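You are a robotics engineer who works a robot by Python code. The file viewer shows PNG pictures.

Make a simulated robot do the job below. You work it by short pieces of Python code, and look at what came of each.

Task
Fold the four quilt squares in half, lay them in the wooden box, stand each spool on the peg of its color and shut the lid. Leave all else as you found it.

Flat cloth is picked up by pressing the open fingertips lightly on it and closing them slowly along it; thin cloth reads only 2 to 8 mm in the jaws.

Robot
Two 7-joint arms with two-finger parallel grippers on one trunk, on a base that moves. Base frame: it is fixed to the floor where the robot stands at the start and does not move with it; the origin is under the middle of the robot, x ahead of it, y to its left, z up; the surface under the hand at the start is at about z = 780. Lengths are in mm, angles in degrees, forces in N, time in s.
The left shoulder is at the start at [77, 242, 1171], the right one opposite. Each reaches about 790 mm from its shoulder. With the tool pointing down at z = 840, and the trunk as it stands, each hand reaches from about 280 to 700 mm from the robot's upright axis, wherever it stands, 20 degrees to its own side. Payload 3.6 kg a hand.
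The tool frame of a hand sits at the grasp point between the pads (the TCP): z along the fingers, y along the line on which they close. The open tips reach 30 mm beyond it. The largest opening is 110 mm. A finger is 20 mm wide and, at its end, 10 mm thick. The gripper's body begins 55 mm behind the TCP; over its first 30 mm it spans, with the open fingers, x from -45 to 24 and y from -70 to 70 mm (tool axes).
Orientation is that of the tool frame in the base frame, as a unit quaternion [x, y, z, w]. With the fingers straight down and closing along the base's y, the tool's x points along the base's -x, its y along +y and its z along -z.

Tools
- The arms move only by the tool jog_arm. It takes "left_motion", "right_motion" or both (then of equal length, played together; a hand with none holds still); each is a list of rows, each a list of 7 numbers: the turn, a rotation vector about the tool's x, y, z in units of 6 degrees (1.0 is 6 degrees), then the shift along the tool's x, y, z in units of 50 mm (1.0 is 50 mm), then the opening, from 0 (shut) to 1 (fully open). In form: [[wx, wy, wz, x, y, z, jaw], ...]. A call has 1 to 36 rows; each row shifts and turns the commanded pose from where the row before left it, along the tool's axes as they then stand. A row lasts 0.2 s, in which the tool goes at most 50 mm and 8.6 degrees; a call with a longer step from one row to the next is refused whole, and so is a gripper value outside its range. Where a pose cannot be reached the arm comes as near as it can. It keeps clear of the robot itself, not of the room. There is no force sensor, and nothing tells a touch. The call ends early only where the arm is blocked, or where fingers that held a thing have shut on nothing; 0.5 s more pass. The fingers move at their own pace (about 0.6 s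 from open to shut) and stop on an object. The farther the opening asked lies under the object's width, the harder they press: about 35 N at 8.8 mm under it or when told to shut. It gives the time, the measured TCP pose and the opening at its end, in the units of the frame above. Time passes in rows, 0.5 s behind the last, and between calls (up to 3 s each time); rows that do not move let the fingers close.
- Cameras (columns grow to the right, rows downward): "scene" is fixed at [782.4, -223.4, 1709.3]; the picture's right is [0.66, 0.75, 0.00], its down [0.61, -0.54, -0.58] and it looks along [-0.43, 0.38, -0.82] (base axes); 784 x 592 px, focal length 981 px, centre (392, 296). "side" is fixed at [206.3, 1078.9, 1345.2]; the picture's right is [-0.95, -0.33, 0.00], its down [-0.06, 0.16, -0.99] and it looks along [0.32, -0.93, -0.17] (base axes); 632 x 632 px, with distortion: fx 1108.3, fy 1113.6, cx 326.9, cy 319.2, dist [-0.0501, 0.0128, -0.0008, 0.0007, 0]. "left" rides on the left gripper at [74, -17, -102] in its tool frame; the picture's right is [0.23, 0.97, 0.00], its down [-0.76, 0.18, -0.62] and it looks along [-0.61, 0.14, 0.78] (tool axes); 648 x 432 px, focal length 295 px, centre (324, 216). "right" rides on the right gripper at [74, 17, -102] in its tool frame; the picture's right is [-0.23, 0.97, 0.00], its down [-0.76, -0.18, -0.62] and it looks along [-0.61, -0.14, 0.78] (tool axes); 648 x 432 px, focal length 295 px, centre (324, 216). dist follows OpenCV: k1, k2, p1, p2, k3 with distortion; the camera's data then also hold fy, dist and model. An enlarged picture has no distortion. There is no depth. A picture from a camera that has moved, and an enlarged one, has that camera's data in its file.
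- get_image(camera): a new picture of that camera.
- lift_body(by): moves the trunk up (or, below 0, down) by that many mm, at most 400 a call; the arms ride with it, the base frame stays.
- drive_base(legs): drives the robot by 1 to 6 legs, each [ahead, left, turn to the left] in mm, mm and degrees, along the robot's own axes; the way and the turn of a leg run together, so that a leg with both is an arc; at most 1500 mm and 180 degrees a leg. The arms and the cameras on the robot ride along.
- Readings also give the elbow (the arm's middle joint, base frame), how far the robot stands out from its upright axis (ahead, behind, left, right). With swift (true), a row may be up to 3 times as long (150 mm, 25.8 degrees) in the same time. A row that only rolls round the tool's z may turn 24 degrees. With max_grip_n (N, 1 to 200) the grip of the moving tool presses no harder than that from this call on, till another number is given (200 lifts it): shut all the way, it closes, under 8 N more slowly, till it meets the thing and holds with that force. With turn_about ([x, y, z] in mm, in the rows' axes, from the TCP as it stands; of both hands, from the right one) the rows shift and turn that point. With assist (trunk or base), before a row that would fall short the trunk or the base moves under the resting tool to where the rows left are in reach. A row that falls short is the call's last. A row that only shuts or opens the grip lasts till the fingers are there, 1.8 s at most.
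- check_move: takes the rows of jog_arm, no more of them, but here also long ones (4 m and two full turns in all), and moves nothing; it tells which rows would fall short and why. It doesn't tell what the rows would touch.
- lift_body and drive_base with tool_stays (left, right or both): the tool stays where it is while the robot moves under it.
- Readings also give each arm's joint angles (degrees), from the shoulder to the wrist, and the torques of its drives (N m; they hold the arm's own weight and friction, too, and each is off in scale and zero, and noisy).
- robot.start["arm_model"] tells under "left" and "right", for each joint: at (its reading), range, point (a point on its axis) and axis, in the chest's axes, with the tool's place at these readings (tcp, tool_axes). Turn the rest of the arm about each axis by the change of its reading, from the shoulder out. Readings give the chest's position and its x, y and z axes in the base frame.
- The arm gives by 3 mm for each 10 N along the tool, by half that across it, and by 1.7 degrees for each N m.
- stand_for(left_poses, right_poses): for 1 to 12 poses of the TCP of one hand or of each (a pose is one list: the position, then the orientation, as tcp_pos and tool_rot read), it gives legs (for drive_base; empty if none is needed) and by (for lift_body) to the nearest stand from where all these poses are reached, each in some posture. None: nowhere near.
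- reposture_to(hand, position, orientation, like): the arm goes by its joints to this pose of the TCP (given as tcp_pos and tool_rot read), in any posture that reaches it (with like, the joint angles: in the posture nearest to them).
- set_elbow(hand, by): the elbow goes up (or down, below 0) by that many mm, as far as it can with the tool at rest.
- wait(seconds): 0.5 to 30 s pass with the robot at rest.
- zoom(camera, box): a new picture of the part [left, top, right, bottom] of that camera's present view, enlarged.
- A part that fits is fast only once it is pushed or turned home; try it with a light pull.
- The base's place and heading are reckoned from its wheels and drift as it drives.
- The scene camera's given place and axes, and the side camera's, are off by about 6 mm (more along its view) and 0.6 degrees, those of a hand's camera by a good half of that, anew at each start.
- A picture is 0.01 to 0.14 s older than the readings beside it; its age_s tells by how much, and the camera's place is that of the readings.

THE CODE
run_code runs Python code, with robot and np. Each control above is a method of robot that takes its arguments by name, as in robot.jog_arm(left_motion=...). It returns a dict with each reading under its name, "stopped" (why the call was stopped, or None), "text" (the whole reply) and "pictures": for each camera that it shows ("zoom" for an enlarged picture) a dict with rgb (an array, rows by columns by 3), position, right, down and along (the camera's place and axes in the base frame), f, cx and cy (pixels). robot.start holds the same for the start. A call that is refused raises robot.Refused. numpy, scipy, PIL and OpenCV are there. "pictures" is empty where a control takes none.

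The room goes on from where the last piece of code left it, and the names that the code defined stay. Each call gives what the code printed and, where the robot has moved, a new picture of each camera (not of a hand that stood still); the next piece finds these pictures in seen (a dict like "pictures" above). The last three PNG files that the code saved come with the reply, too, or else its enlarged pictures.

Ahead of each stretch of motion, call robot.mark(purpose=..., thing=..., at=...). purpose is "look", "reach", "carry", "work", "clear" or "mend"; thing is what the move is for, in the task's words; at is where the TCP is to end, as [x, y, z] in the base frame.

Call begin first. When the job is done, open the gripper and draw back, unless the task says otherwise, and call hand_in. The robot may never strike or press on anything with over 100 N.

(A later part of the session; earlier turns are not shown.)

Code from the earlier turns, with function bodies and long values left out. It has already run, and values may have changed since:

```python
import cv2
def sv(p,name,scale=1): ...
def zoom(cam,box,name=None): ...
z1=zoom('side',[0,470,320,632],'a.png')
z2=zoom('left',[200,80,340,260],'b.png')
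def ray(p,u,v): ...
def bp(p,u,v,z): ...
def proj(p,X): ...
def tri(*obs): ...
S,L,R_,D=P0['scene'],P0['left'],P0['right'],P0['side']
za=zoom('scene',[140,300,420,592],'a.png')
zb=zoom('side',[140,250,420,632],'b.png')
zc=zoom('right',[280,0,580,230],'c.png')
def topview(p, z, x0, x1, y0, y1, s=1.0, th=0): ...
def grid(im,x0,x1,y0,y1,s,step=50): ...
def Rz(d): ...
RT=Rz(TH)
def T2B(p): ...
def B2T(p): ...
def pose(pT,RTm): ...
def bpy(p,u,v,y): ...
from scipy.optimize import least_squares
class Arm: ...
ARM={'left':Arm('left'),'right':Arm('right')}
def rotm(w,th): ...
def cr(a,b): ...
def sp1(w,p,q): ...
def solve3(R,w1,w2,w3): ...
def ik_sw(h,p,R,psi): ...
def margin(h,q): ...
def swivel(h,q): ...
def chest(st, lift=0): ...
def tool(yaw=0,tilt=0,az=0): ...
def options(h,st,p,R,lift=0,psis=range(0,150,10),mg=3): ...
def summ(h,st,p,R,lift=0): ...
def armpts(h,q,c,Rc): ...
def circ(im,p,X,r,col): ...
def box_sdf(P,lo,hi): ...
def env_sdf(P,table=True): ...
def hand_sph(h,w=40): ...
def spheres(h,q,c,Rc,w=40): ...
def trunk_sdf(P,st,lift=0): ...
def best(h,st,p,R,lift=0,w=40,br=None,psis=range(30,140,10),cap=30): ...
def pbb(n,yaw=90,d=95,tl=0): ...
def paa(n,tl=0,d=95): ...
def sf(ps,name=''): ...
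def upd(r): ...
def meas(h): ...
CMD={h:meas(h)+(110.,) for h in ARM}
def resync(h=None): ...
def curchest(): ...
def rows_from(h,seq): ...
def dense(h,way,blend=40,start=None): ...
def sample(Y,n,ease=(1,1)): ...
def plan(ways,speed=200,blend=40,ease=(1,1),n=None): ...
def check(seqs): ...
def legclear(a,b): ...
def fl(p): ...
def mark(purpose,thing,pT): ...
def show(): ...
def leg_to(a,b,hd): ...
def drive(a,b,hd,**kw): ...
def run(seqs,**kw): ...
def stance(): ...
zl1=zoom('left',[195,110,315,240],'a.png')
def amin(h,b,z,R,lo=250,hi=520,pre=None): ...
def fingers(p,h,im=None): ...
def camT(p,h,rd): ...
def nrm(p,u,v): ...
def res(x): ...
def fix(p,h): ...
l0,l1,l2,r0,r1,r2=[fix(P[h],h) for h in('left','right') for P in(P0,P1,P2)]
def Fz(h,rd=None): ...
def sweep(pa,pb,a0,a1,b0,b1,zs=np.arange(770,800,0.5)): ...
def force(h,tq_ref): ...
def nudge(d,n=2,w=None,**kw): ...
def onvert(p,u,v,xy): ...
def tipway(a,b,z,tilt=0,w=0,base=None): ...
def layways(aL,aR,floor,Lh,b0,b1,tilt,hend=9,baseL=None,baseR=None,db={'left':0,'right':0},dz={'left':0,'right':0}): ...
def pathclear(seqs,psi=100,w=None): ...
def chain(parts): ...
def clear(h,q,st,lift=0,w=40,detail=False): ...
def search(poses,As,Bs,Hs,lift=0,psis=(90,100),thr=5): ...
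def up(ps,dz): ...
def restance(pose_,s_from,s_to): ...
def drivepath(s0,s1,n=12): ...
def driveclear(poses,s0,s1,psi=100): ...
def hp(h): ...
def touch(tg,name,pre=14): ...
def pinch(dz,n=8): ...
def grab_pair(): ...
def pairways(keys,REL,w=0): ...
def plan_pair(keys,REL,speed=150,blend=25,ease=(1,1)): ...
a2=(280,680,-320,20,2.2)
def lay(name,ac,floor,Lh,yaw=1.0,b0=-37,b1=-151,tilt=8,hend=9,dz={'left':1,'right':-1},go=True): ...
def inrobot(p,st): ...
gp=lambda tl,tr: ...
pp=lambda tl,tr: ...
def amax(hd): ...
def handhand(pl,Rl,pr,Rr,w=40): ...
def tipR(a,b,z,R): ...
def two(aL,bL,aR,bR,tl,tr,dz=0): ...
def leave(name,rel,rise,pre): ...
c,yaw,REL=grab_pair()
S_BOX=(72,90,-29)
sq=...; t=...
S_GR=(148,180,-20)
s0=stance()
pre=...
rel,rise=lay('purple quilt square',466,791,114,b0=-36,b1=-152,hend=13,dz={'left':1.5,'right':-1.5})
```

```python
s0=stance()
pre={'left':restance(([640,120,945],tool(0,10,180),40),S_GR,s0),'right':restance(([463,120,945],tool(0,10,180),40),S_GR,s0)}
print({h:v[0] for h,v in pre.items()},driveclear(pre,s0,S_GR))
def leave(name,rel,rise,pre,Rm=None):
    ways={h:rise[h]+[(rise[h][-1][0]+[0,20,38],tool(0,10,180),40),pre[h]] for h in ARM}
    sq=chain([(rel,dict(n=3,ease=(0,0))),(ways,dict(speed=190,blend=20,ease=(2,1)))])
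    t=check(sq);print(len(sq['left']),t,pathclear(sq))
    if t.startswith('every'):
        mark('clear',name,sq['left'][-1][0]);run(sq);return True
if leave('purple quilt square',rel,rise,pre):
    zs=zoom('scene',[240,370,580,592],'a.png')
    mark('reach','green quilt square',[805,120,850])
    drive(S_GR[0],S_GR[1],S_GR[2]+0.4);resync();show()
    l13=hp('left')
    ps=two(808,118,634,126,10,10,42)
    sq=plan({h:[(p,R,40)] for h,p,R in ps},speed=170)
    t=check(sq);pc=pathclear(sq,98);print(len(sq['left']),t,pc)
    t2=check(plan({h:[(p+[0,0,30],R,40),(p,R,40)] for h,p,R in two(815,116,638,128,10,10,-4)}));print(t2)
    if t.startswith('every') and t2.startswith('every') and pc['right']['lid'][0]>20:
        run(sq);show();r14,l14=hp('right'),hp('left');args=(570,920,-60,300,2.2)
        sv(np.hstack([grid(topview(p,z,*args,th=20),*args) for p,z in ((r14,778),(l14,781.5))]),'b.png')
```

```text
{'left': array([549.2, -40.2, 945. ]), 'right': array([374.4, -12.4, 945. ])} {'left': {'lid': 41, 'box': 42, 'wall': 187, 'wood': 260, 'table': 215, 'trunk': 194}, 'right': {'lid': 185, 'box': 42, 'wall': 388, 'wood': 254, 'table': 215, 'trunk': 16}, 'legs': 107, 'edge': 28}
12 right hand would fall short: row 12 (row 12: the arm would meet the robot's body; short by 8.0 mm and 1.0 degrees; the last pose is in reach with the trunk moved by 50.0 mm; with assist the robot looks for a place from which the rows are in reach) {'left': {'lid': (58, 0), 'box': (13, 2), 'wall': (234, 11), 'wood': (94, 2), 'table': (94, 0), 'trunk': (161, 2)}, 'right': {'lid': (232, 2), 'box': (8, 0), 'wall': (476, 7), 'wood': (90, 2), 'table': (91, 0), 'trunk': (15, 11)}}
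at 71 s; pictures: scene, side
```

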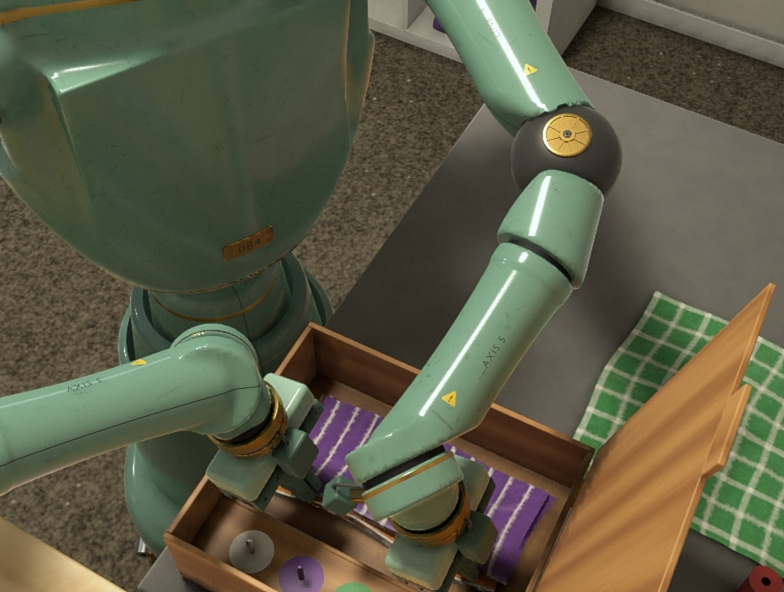

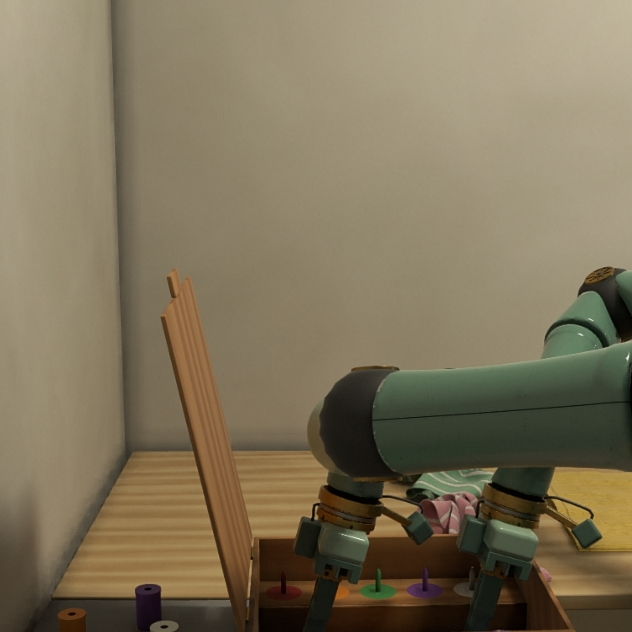

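```python
pre={'left':restance(([650,115,940],tool(0,10,180),40),S_GR,s0),'right':restance(([474,105,940],tool(0,8,180),40),S_GR,s0)}
print({h:v[0] for h,v in pre.items()},driveclear(pre,s0,S_GR))
if leave('purple quilt square',rel,rise,pre):
    zs=zoom('scene',[240,370,580,592],'a.png')
    mark('reach','green quilt square',[805,120,850])
    drive(S_GR[0],S_GR[1],S_GR[2]+0.4);resync();show()
    l13=hp('left')
    ps=two(808,118,634,126,10,10,42)
    sq=plan({h:[(p,R,40)] for h,p,R in ps},speed=170)
    t=check(sq);pc=pathclear(sq,98);print(len(sq['left']),t,pc)
    t2=check(plan({h:[(p+[0,0,30],R,40),(p,R,40)] for h,p,R in two(815,116,638,128,10,10,-4)}));print(t2)
    if t.startswith('every') and t2.startswith('every') and pc['right']['lid'][0]>20:
        run(sq);show();r14,l14=hp('right'),hp('left');args=(570,920,-60,300,2.2)
        sv(np.hstack([grid(topview(p,z,*args,th=20),*args) for p,z in ((r14,778),(l14,781.5))]),'b.png')
```

```text
{'left': array([558.3, -46.8, 940. ]), 'right': array([382.9, -29. , 940. ])} {'left': {'lid': 29, 'box': 37, 'wall': 187, 'wood': 252, 'table': 210, 'trunk': 206}, 'right': {'lid': 173, 'box': 37, 'wall': 375, 'wood': 252, 'table': 211, 'trunk': 35}, 'legs': 107, 'edge': 28}
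11 every row is in reach {'left': {'lid': (58, 0), 'box': (13, 2), 'wall': (234, 10), 'wood': (94, 2), 'table': (94, 0), 'trunk': (161, 2)}, 'right': {'lid': (232, 2), 'box': (8, 0), 'wall': (467, 10), 'wood': (90, 2), 'table': (91, 0), 'trunk': (34, 10)}}
stance [146.4 180.  -19.7] chest z 1176.6 t 75.7
left p [648.2 118.  940.2] err [0. 0. 0.] rot err [0. 0. 0.] w 40.2 q [ 99.2  29.  -98.6 104.6 108.6 -99.7 127.9] psi 99 tq [16.01, -0.22, 7.59, 0.11, -0.28, -0.09, 0.03]
right p [473.  107.2 940.6] err [0. 0. 0.] rot err [0. 0. 0.] w 40.2 q [ 104.3    4.4 -102.8  117.9 -126.8   92.1 -112.6] psi 108 tq [11.85, 1.41, 5.52, 0.32, -0.18, -0.21, 0.01]
7 every row is in reach {'left': {'lid': (79, 0), 'box': (117, 0), 'wall': (51, 6), 'wood': (387, 6), 'table': (124, 6), 'trunk': (211, 0)}, 'right': {'lid': (76, 6), 'box': (96, 6), 'wall': (225, 6), 'wood': (267, 3), 'table': (122, 6), 'trunk': (43, 0)}}
every row is in reach
stance [146.8 180.4 -19.7] chest z 1176.6 t 77.8
left p [802.8 118.5 854.2] err [ 0.   0.5 -0.3] rot err [-0.1  0.2 -0.1] w 40.2 q [ 85.9  18.2 -91.8  57.6  99.3 -87.5  87.6] psi 91 tq [18.92, 0.4, 6.28, 1.37, -0.21, -0.01, -0.05]
right p [628.9 126.4 852.1] err [ 0.1  0.4 -0.4] rot err [-0.1 -0.1 -0.1] w 40.2 q [  93.1   -8.8 -109.    73.2 -122.8   79.1 -135.3] psi 108 tq [15.07, 0.26, 5.16, 0.39, -0.23, -0.27, 0.02]
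at 78 s; pictures: scene, right, left, side, a.png, b.png
```

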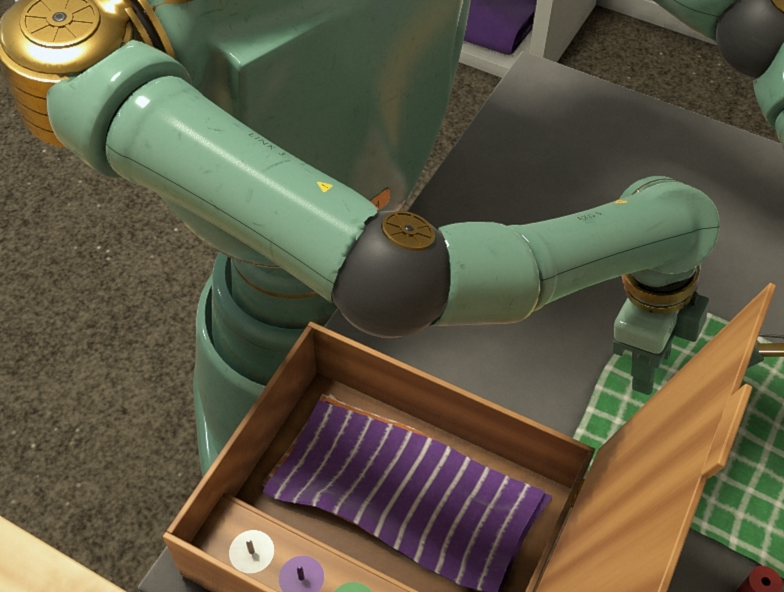

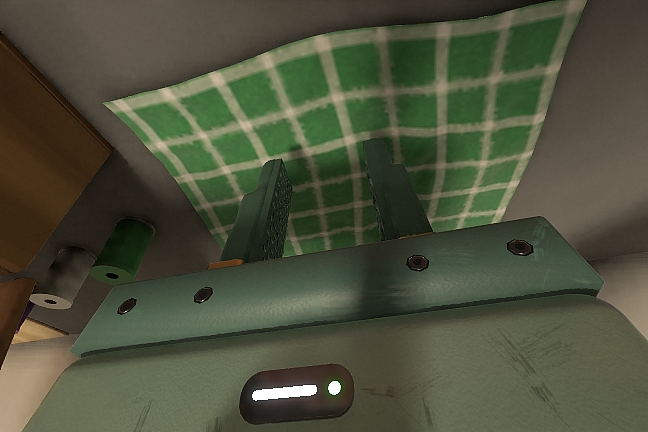

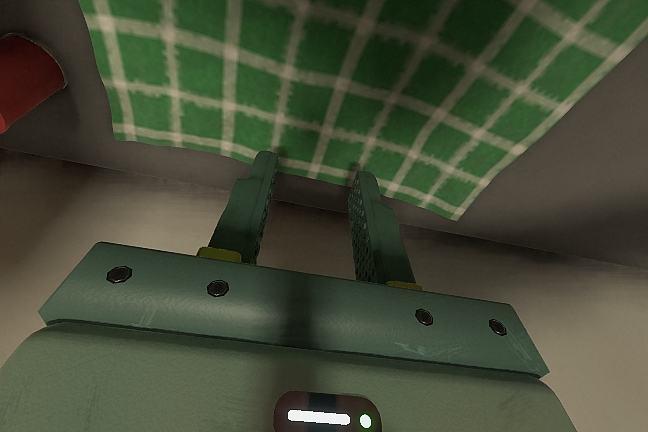

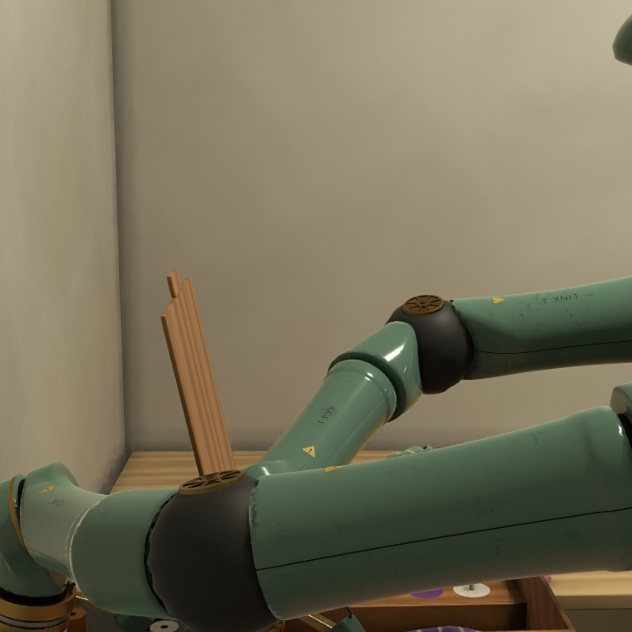

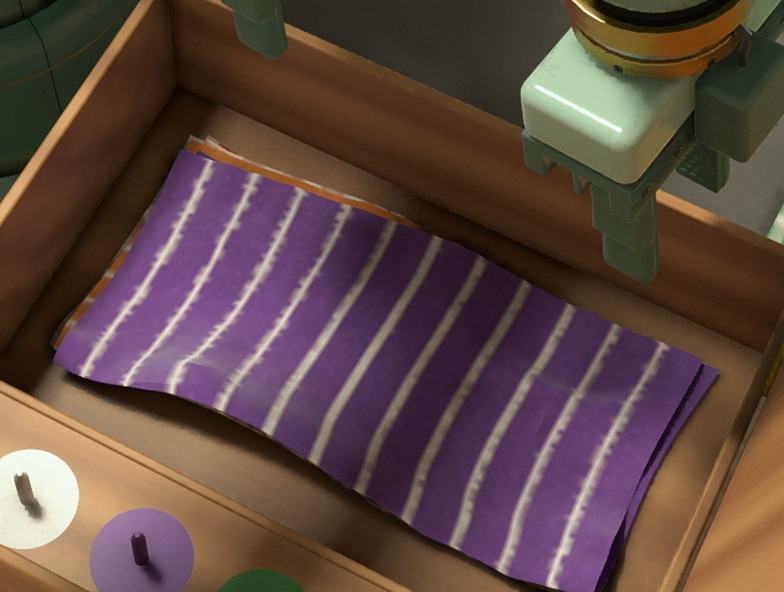

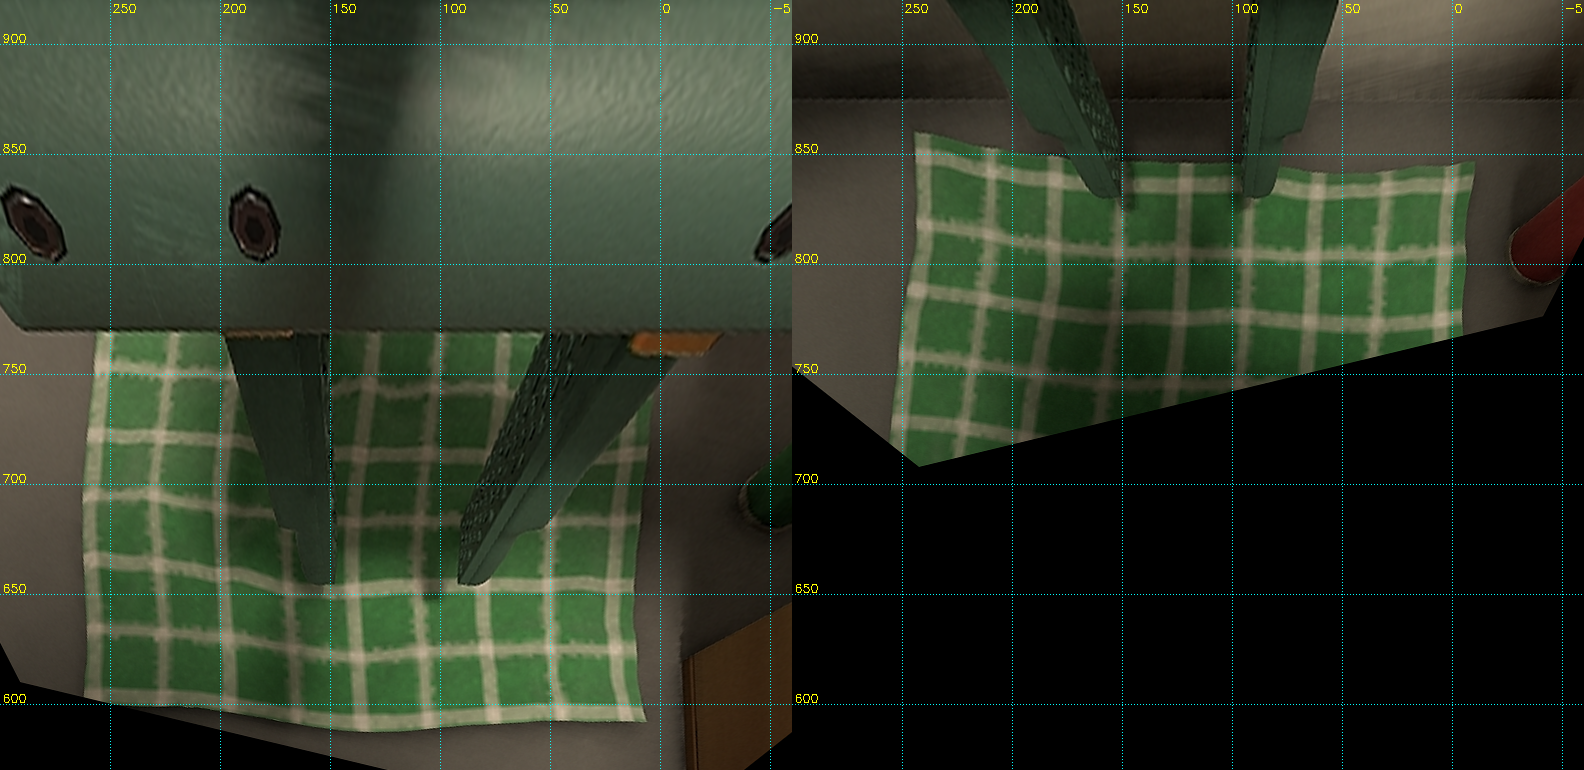

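```python
zr14=fix(zoom('right',[0,190,180,350],'a.png'),'right')
RP=Rz(-3.5)@tool(0,10,180)
e=touch({'left':([808-5.2,119.5,810.2],RP),'right':([630-5.2,135.5,806.5],RP)},'green quilt square');print(e)
if e and all(1.0<v<6 for v in e.values()):
    mark('work','green quilt square',CMD['left'][0]);pinch({h:v-2.5 for h,v in e.items()});show()
    r15,l15=hp('right'),hp('left')
    sv(np.hstack([grid(topview(p,z,*args,th=20),*args) for p,z in ((r15,778),(l15,781.5))]),'b.png')
```

```text
stance [146.  180.8 -19.6] chest z 1176.8 t 79.2
left p [803.  119.7 812.7] err [0.2 0.2 2.5] rot err [ 0.  -0.1  0.2] w 40.2 q [ 81.4  16.  -91.6  52.   95.  -81.6  80. ] psi 90 tq [15.41, 0.59, 4.47, 0.54, -0.24, 0.1, -0.01]
right p [625.6 136.1 808.3] err [0.8 0.6 1.8] rot err [0.1 0.  0. ] w 40.2 q [  86.6  -11.7 -110.1   67.1 -126.6   77.2 -132.2] psi 105 tq [11.83, -0.43, 3.51, 1.19, 0.06, 0.04, 0.0]
{'left': np.float64(2.500000000002842), 'right': np.float64(1.7999999999998408)}
stance [145.9 180.7 -19.7] chest z 1176.7 t 82.7
left p [802.6 119.6 812.7] err [-0.2  0.1  2.4] rot err [-0.2 -0.2  0.1] w 1.8 q [ 81.4  16.3 -91.4  52.5  94.8 -81.5  80.1] psi 90 tq [16.96, 0.35, 4.2, 0.45, -0.32, 0.07, -0.04]
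right p [625.3 135.9 808.3] err [0.5 0.4 2.4] rot err [ 0.  -0.1  0.1] w 1.8 q [  86.7  -11.6 -110.2   67.4 -126.7   77.1 -132.1] psi 105 tq [11.55, -0.63, 3.34, 1.01, 0.2, 0.03, 0.0]
at 83 s; pictures: scene, right, left, side, a.png, b.png
```

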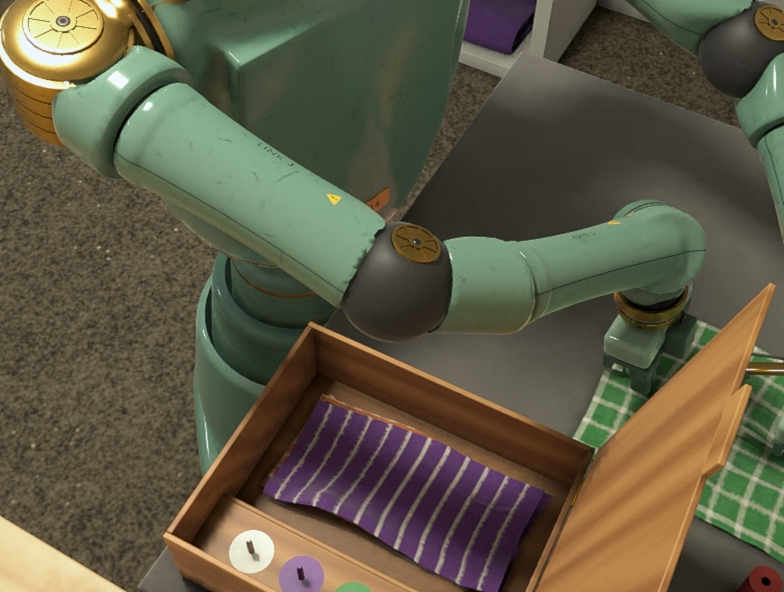

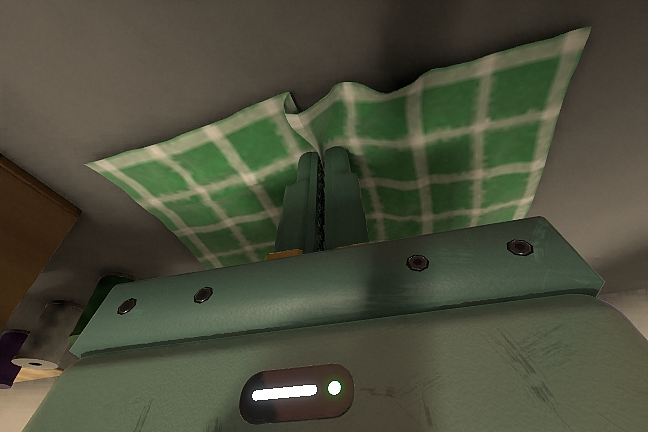

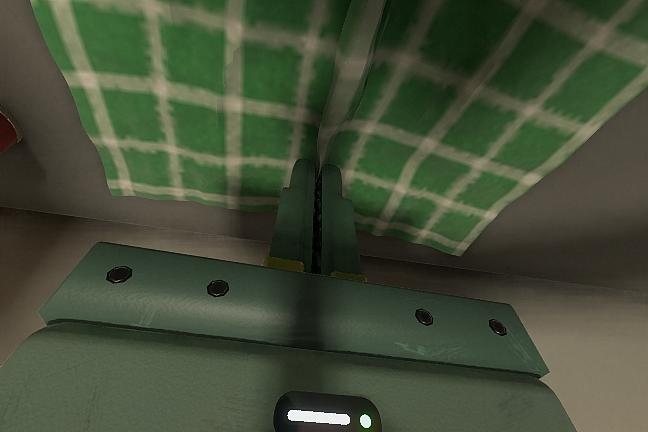

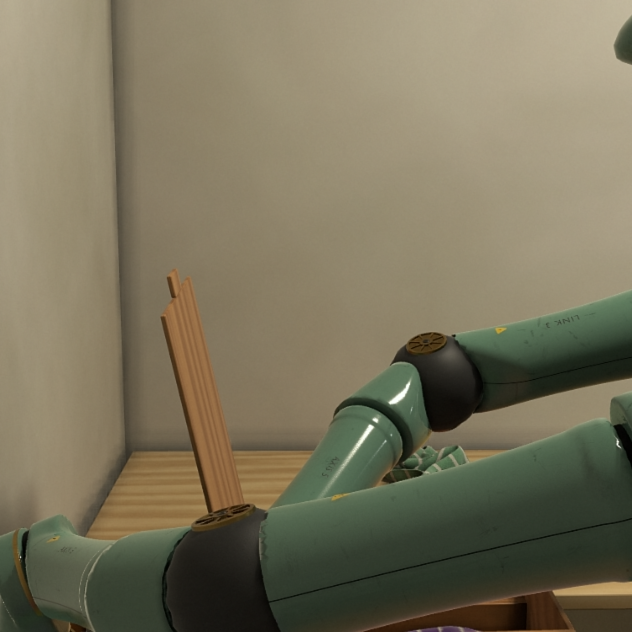

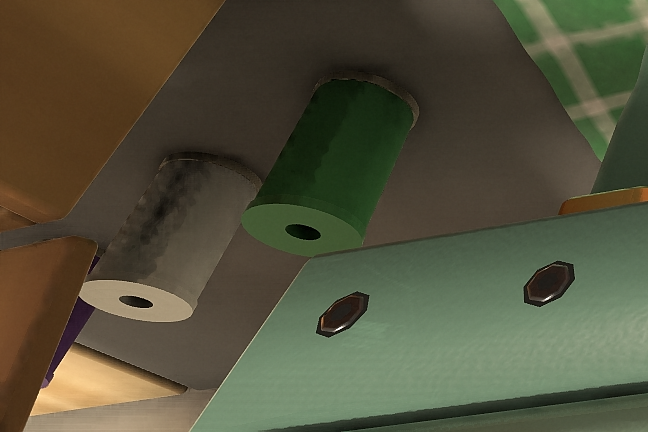

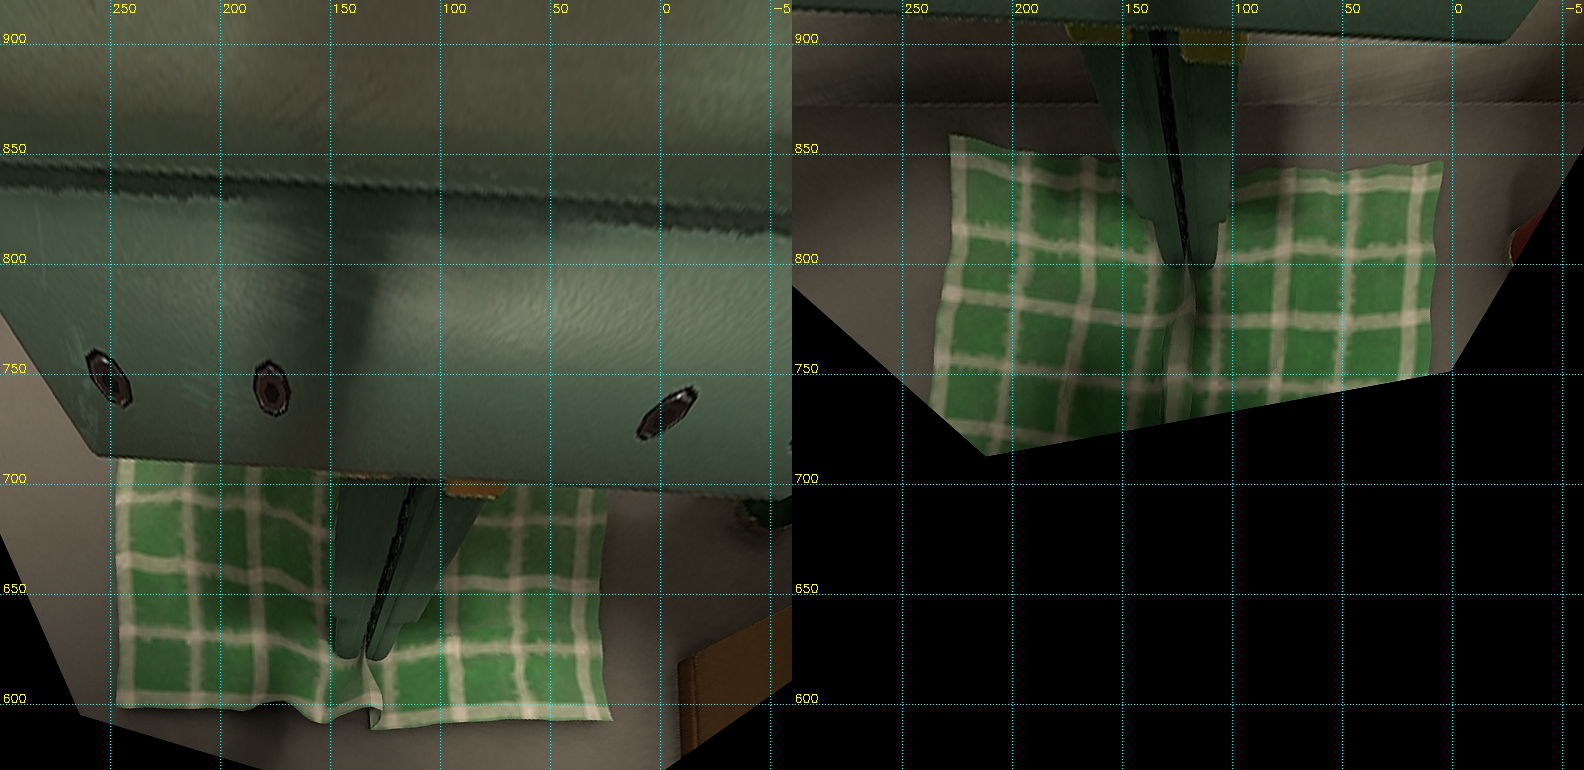

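```python
c,yaw,REL=grab_pair();s0=stance();S_BOX=(78,95,-29)
for tgt in ([476,-20,1035],[484,-25,1035]):
    p,R,_=restance((tgt,np.eye(3),0),S_BOX,s0);y1=np.degrees(np.arctan2(R[1,0],R[0,0]));print(c,yaw,p,y1)
    sq=plan_pair([[*c[:2],c[2]+60,yaw],[c[0]-15,c[1]+5,c[2]+125,yaw+2],[*p,y1]],REL,speed=170)
    t=check(sq);pc=pathclear(sq,105);print(len(sq['left']),t,pc,driveclear({h:sq[h][-1] for h in ARM},s0,S_BOX))
    if t.startswith('every'):break
if t.startswith('every') and min(pc[h]['lid'][0] for h in ARM)>20:
    mark('work','green quilt square',sq['left'][-1][0]);run(sq)
    l16=hp('left')
    mark('carry','green quilt square',[565,-20,1035]);drive(S_BOX[0],S_BOX[1],S_BOX[2]-0.4);resync();show()
    r17,l17=hp('right'),hp('left')
    sv(np.hstack([grid(topview(p,874,*a2,th=20),*a2) for p in (r17,l17)]),'a.png');sv(l16,'b.png')
```

```text
[713.8 127.5 808.1] -5.1363784924276255 [ 557.3  131.9 1035. ] 9.348051481715272
10 every row is in reach {'left': {'lid': (97, 6), 'box': (137, 0), 'wall': (51, 1), 'wood': (385, 0), 'table': (91, 0), 'trunk': (190, 9)}, 'right': {'lid': (81, 0), 'box': (99, 0), 'wall': (229, 1), 'wood': (287, 0), 'table': (87, 0), 'trunk': (16, 9)}} {'left': {'lid': 57, 'box': 134, 'wall': 198, 'wood': 333, 'table': 308, 'trunk': 191}, 'right': {'lid': 197, 'box': 130, 'wall': 381, 'wood': 295, 'table': 303, 'trunk': 17}, 'legs': 107, 'edge': 30}
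stance [ 82.4 100.7 -29.2] chest z 1175.8 t 86.7
left p [ 568.5  -15.2 1036.6] err [0. 0. 0.] rot err [0. 0. 0.] w 1.6 q [ 113.7   33.3  -98.3  108.7  126.1 -107.3  139.5] psi 103 tq [15.01, 0.19, 7.91, -1.2, -0.72, -0.24, -0.04]
right p [ 390.   -14.9 1032.4] err [0. 0. 0.] rot err [0. 0. 0.] w 1.6 q [ 115.     5.3  -92.8  119.3 -116.    96.1 -125.2] psi 111 tq [11.67, 2.13, 5.08, -0.68, 0.32, 0.15, -0.05]
at 87 s; pictures: scene, right, left, side, a.png, b.png
```

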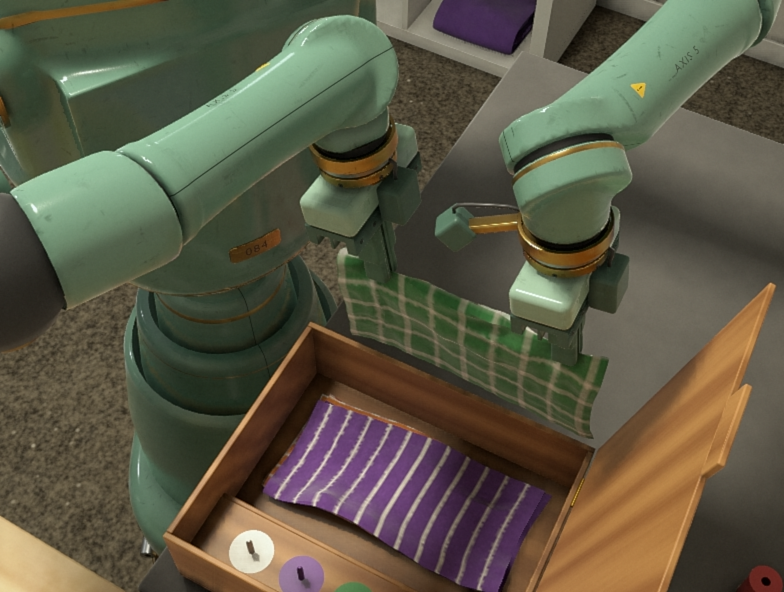

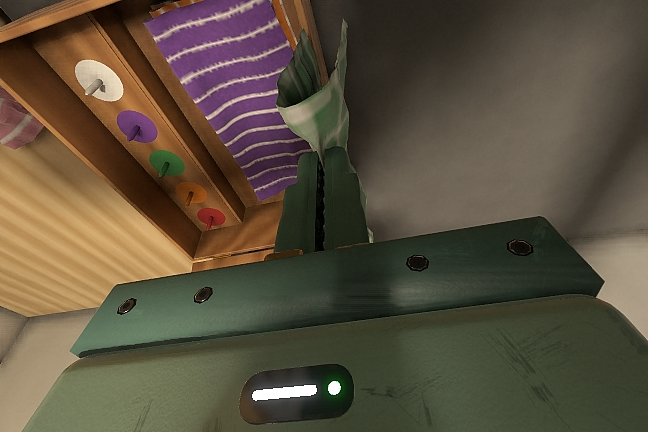

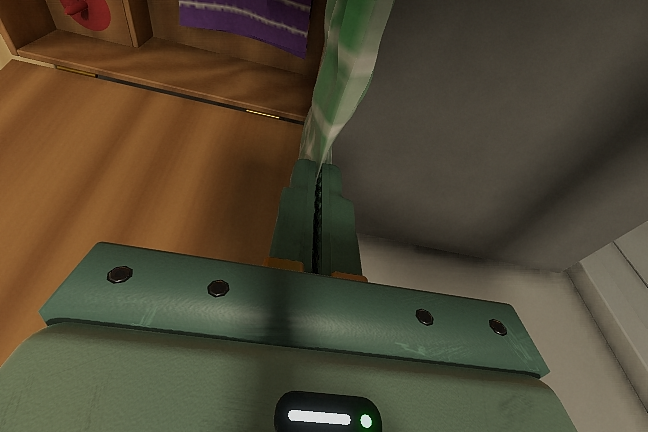

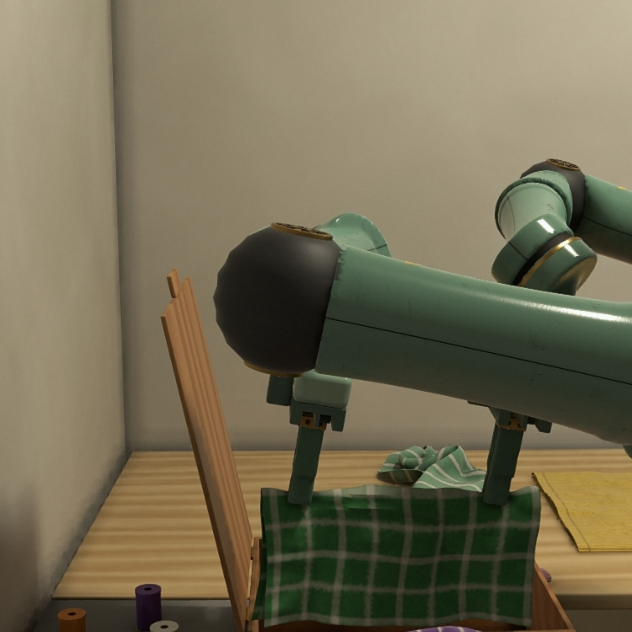

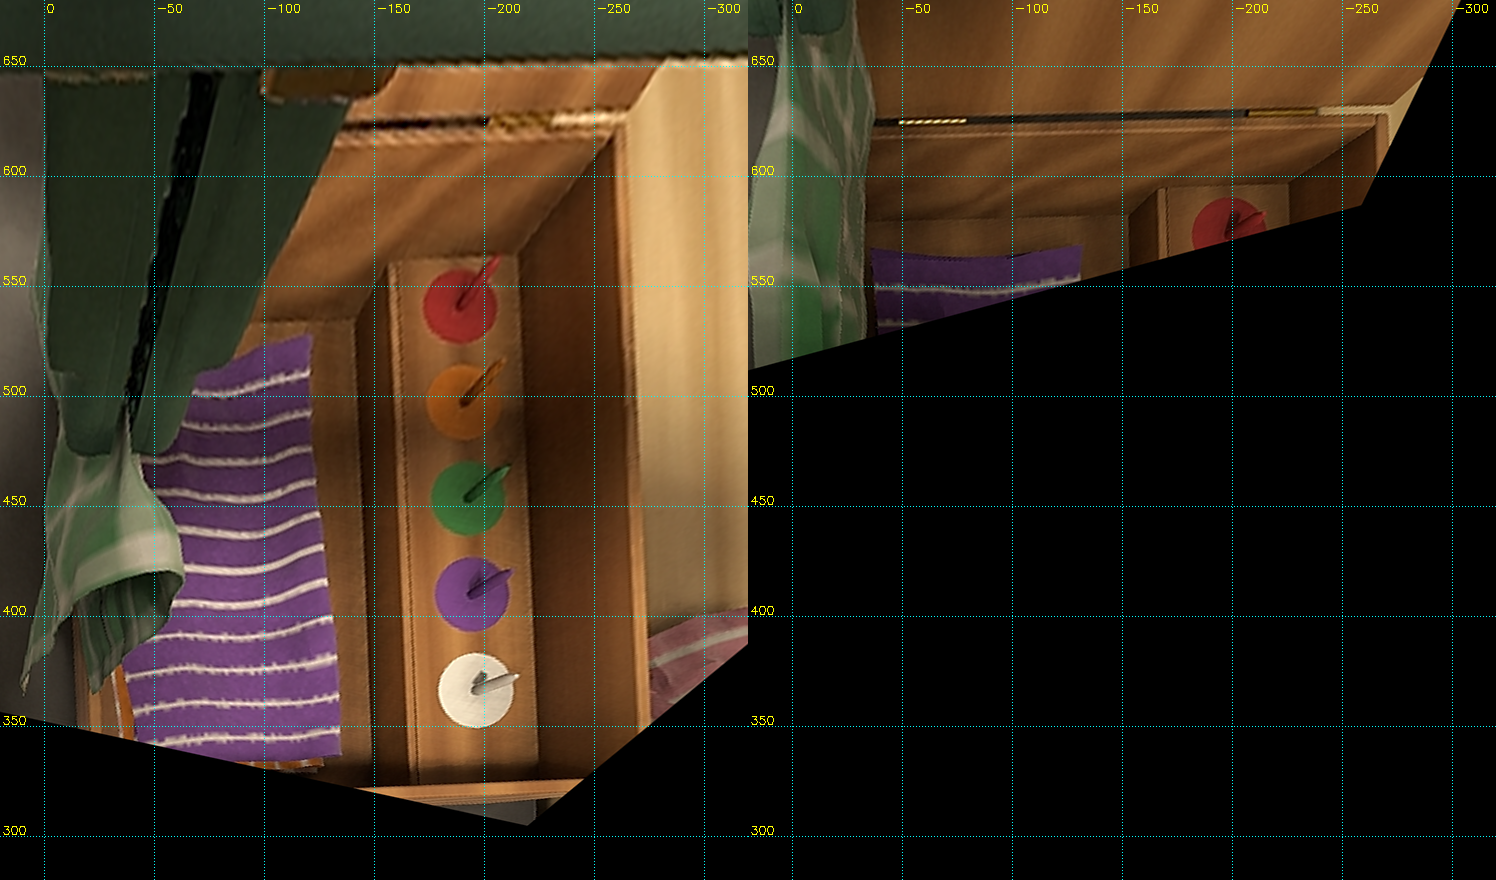

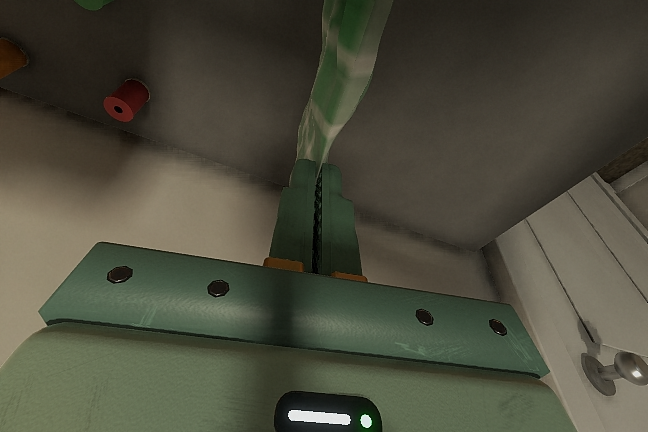

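```python
rel,rise=lay('green quilt square',467,793,113,b0=-36,b1=-152,hend=12,dz={'left':1.5,'right':-1.5})
r18,l18=hp('right'),hp('left')
zl1f=fix(zl1,'left');z2f=fix(z2,'left')
print('red',B2T(tri((z2f,337,347),(zl1f,399,292),(l16,118,109))[0]),tri((z2f,337,347),(zl1f,399,292),(l16,118,109))[1])
print('green',B2T(tri((zl1f,275,134),(zr14,303,232),(l2,28,279))[0]),tri((zl1f,275,134),(zr14,303,232),(l2,28,279))[1])
print('white',B2T(tri((z1,325,583),(zr14,136,302))[0]),B2T(tri((r15,36,365),(zr14,136,302))[0]))
for z in (822,826,830): print(z,'white',B2T(bp(zr14,136,302,z)),'green',B2T(bp(zr14,303,232,z)),'orange',B2T(bp(zl1f,213,365,z)),'| side: w',B2T(bp(z1,325,583,z)),'o',B2T(bp(z1,143,559,z)),'p',B2T(bp(z1,293,509,z)))
```

```text
19 every row is in reach {'left': {'lid': (48, 19), 'box': (15, 19), 'wall': (224, 6), 'wood': (96, 19), 'table': (99, 18), 'trunk': (161, 19)}, 'right': {'lid': (223, 18), 'box': (11, 19), 'wall': (465, 0), 'wood': (92, 19), 'table': (96, 18), 'trunk': (17, 0)}}
stance [ 80.7  98.6 -29.2] chest z 1174.9 t 93.4
left p [ 554.5 -155.6  836.3] err [-1.7 -1.   0.5] rot err [ 0.  -0.1 -0. ] w 1.6 q [  88.9   -1.  -104.6   63.1  107.8  -98.2  129. ] psi 102 tq [18.06, -0.28, 6.09, -0.04, -0.37, -0.3, -0.06]
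right p [ 376.2 -159.1  832.4] err [-1.6 -1.5 -0.4] rot err [ 0.4 -0.2  0.1] w 1.6 q [  93.5   32.3 -115.3  120.3 -134.    66.5 -133.2] psi 106 tq [11.73, 1.17, 5.04, 2.0, 0.1, -0.3, -0.05]
red [822.6 -47.  810.3] [2.8, 0.5, 3.1]
green [703.2 -61.7 820.7] [0.5, 3.3, 3.2]
white [ 713.8 -131.5  830.6] [ 717.2 -132.3  822.5]
822 white [ 717.4 -133.4  822. ] green [696.2 -54.4 822. ] orange [ 828.8 -173.5  822. ] | side: w [ 717.8 -166.5  822. ] o [ 823.2 -198.5  822. ] p [ 749.3 -265.3  822. ]
826 white [ 711.5 -124.3  826. ] green [690.9 -47.9 826. ] orange [ 826.3 -170.7  826. ] | side: w [ 716.6 -158.   826. ] o [ 821.2 -189.8  826. ] p [ 747.8 -256.1  826. ]
830 white [ 705.6 -115.1  830. ] green [685.7 -41.4 830. ] orange [ 823.7 -168.   830. ] | side: w [ 715.5 -149.5  830. ] o [ 819.2 -181.1  830. ] p [ 746.4 -246.8  830. ]
at 93 s; pictures: scene, right, left, side
```

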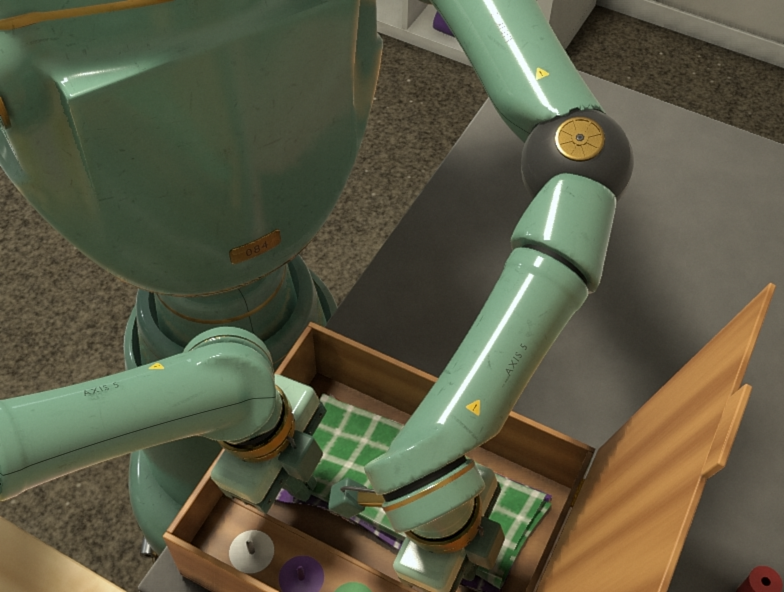

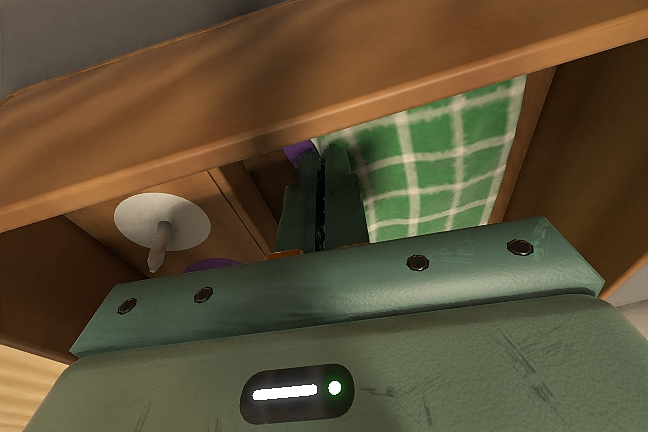

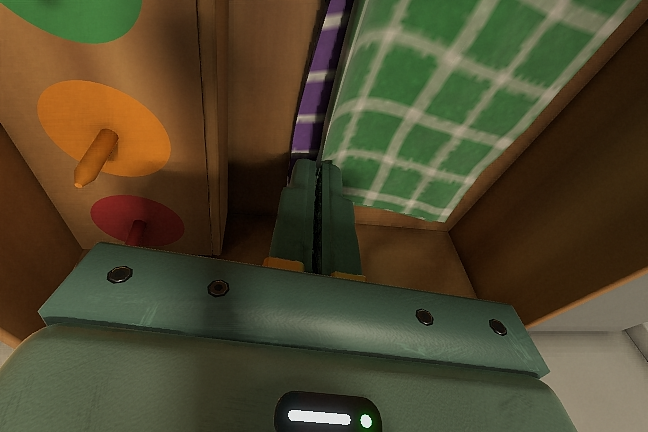

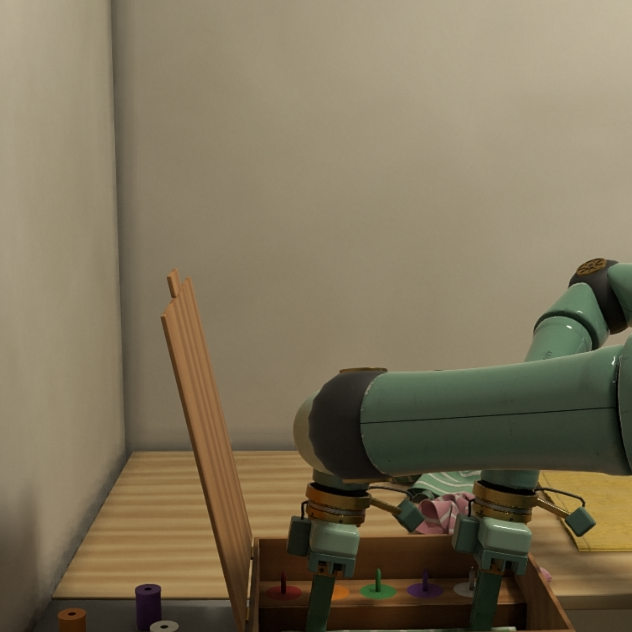

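```python
def fitcyl(p,top,base,hole,z0,x0):
    def f(x):
        a,b,H,r=x;out=[]
        for uv in top: out.append(np.linalg.norm(B2T(bp(p,*uv,z0+H))[:2]-[a,b])-r)
        for uv in base: out.append(np.linalg.norm(B2T(bp(p,*uv,z0))[:2]-[a,b])-r)
        out+=list(B2T(bp(p,*hole,z0+H))[:2]-[a,b]);return np.array(out)
    s=least_squares(f,x0);return s.x,np.abs(s.fun).max().round(1)
print('green',fitcyl(zr14,[(243,222),(364,243),(295,205),(312,256)],[(316,88),(345,72),(385,80),(410,100),(419,118)],(303,232),778,[700,-55,44,15]))
print('white',fitcyl(zr14,[(79,292),(192,311),(130,281),(150,321)],[(163,158),(195,153),(235,163),(260,178)],(136,302),778,[700,-55,44,15]))
print('hole',np.linalg.norm(bp(zr14,285,229,822)-bp(zr14,322,235,822)))
print('green L',fitcyl(zl1f,[(247,131),(304,137),(276,107),(275,160)],[(270,79),(292,69),(315,82),(323,101)],(275,134),781,[700,-55,44,15]))
print('red L',fitcyl(zl1f,[(374,290),(426,294),(400,270),(399,313)],[(386,235),(408,227),(428,236),(434,250)],(399,292),781,[800,-55,44,15]))
print('orange L',fitcyl(zl1f,[(191,361),(237,369),(214,346),(214,384)],[(214,305),(234,300),(252,310),(257,323)],(213,365),781,[800,-155,44,15]))
zp=fix(zoom('left',[0,50,240,260],'a.png'),'left');zq=fix(zoom('right',[80,160,260,300],'b.png'),'right')
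zsd=zoom('side',[250,540,520,632],'c.png')
```

```text
green (array([693.4, -50.8,  46. ,  14.5]), np.float64(0.9))
white (array([ 714. , -128.1,   46.2,   14.6]), np.float64(0.6))
hole 9.087857436615895
green L (array([700.9, -57.7,  47.4,  14.9]), np.float64(0.7))
red L (array([812.4, -39.2,  46.5,  15.3]), np.float64(0.6))
orange L (array([ 824.6, -168.2,   48.1,   14.6]), np.float64(1.1))
at 93 s; pictures: a.png, b.png, c.png
```

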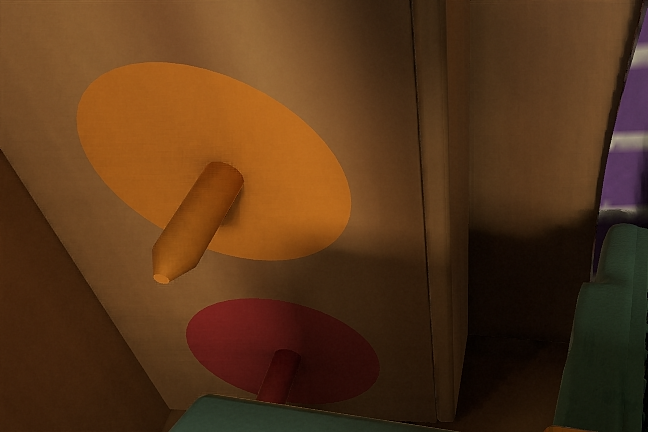

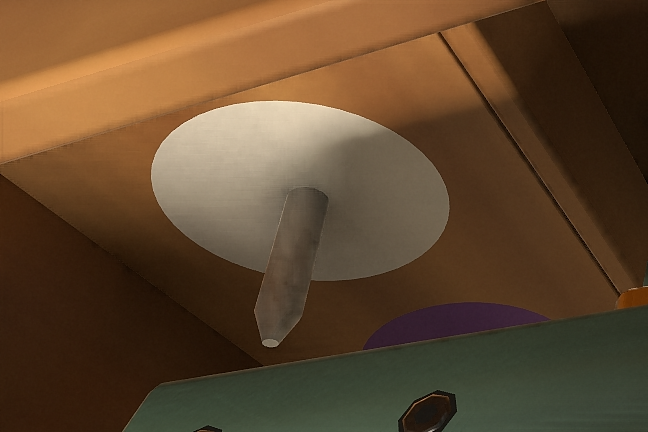

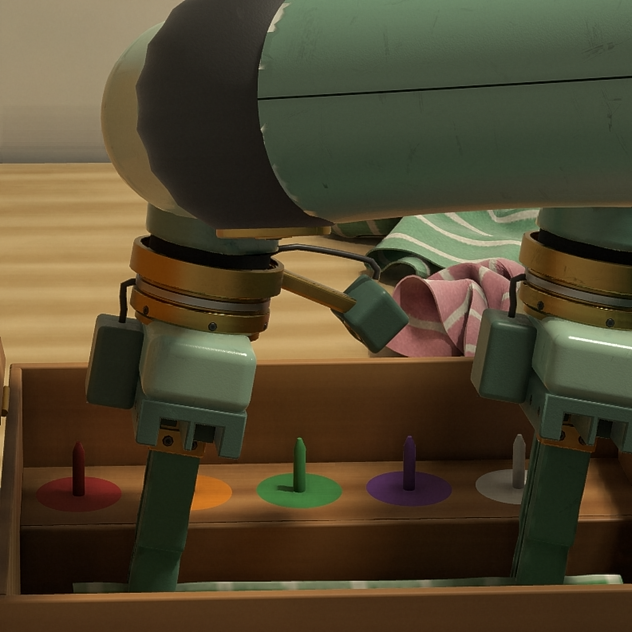

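```python
def contour(p,seed,tol=28):
    im=cv2.GaussianBlur(p['rgb'],(0,0),1.0);lab=cv2.cvtColor(im,cv2.COLOR_RGB2LAB)
    m=np.zeros((im.shape[0]+2,im.shape[1]+2),np.uint8)
    cv2.floodFill(lab.copy(),m,seed,0,(tol,)*3,(tol,)*3,4|cv2.FLOODFILL_MASK_ONLY|cv2.FLOODFILL_FIXED_RANGE|(255<<8))
    return m[1:-1,1:-1]
def fitdisc(p,pts,x0,r=None,z=None):
    def f(x):
        zz=x[2] if z is None else z;rr=x[2] if r is None else r
        return np.array([np.linalg.norm(B2T(bp(p,*uv,zz))[:2]-x[:2])-rr for uv in pts])
    s=least_squares(f,x0);return s.x,np.abs(s.fun).max().round(2)
print('scene r',[fitdisc(za,[(289,510),(380,510),(335,467),(335,554),(303,479),(367,541)],[380,-240,21],z=z) for z in (808,815)])
print('r0 r',[fitdisc(fix(zc,'right'),[(164,155),(215,155),(190,128),(190,182)],[380,-240,21],z=z) for z in (808,815)])
wp=[(151,175),(275,100),(449,208),(335,281),(180,122),(400,138),(415,263),(200,246)]
op=[(77,118),(160,62),(351,205),(275,260),(100,73),(270,97),(335,243),(130,205)]
rp=[(186,332),(255,298),(380,368),(340,318),(215,372),(360,397)]
for n,p,pts,tip in (('white',zq,wp,(270,343)),('orange',zp,op,(161,279)),('red',zp,rp,None)):
    for r in (20.5,21,21.5):
        x,e=fitdisc(p,pts,[400 if n=='white' else 550,-240,812],r=r)
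        print(n,r,x,e, B2T(onvert(p,*tip,T2B(x))) if tip else '')
```

```text
scene r [(array([ 379.9, -241.6,   21.5]), np.float64(0.6)), (array([ 382. , -243.5,   21.4]), np.float64(0.6))]
r0 r [(array([ 387.5, -246.2,   21.4]), np.float64(0.02)), (array([ 385.6, -245.8,   21.1]), np.float64(0.02))]
white 20.5 [ 378.1 -236.4  819.3] 0.55 [ 378.  -236.5  845.5]
white 21 [ 380.3 -238.3  816.8] 0.56 [ 380.2 -238.4  843.5]
white 21.5 [ 382.6 -240.1  814.2] 0.57 [ 382.5 -240.3  841.6]
orange 20.5 [ 539.6 -236.   821.9] 0.3 [ 539.5 -236.   848.2]
orange 21 [ 541.6 -237.2  819.5] 0.3 [ 541.5 -237.2  846.4]
orange 21.5 [ 543.6 -238.4  817.1] 0.31 [ 543.5 -238.5  844.7]
red 20.5 [ 437.3 -186.3  920.3] 0.0 
red 21 [ 436.8 -186.3  920.3] 0.0 
red 21.5 [ 436.3 -186.3  920.3] 0.0
at 93 s; pictures: none, as the robot has not moved
```

```python
def bpb(p,u,v,b):
    o,d=ray(p,u,v);o=B2T(o);d=RT.T@d;return o+d*(b-o[1])/d[1]
print('side lid left edge',[bpb(zb,u,v,-20) for u,v in [(119,110),(127,106),(243,630),(252,630)]],'box corner',bpb(z1,488,603,-20))
print('side lid right edge',[bpb(zb,u,v,-276) for u,v in [(168,43),(268,476)]],'rim',bpb(zb,273,474,-276),'tab',[bpb(zb,u,v,-110) for u,v in [(130,38),(137,78)]])
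def line2(p,q1,q2,r,s1,s2,zs):
    o1,d1=ray(p,*q1);_,d2=ray(p,*q2);n1=np.cross(d1,d2);o2,e1=ray(r,*s1);_,e2=ray(r,*s2);n2=np.cross(e1,e2)
    return [B2T(np.linalg.solve(np.array([n1,n2,[0,0,1]]),[n1@o1,n2@o2,z])) for z in zs]
print(line2(zl1f,(263,12),(180,410),S,(597,450),(773,286),(880,1000,1176)))
print('scene lid top',[B2T(bp(S,u,v,1176)) for u,v in [(773,286),(668,592)]],'tab',[B2T(bp(S,u,v,1200)) for u,v in [(749,386),(722,466)]])
print('wood table edge',[B2T(tri((r0,249,0),(r1,166,5))[0])], [B2T(bp(r0,u,v,z)) for z in (780,820,860) for u,v in [(300,75),(395,215)]],[B2T(bp(S,u,v,z)) for z in (780,820,860) for u,v in [(0,518),(120,590)]])
```

```text
side lid left edge [array([ 692.4,  -20. , 1181.6]), array([ 688.1,  -20. , 1183.7]), array([630.7, -20. , 886.1]), array([625.6, -20. , 886. ])] box corner [620.6 -20.  880.3]
side lid right edge [array([ 692.9, -276. , 1183.4]), array([ 629.7, -276. ,  878.6])] rim [ 626.2 -276.   880. ] tab [array([ 697.1, -110. , 1208.4]), array([ 693.6, -110. , 1185.1])]
[array([635. , -15.9, 880. ]), array([ 661.6,  -16.2, 1000. ]), array([ 700.7,  -16.5, 1176. ])]
scene lid top [array([ 700.5,  -17.1, 1176. ]), array([ 707.3, -248.7, 1176. ])] tab [array([ 706.4, -117.2, 1200. ]), array([ 708.1, -175.5, 1200. ])]
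wood table edge [array([ 214.3, -268.6,  976.9])] [array([ 333.4, -322.7,  780. ]), array([ 688.2, -313.3,  780. ]), array([ 327.4, -315.1,  820. ]), array([ 655.2, -306.4,  820. ]), array([ 321.4, -307.5,  860. ]), array([ 622.2, -299.5,  860. ])] [array([ 130.9, -324.7,  780. ]), array([ 281.2, -326.2,  780. ]), array([ 153.6, -331.3,  820. ]), array([ 297.5, -332.7,  820. ]), array([ 176.3, -337.9,  860. ]), array([ 313.8, -339.2,  860. ])]
at 93 s; pictures: none, as the robot has not moved
```

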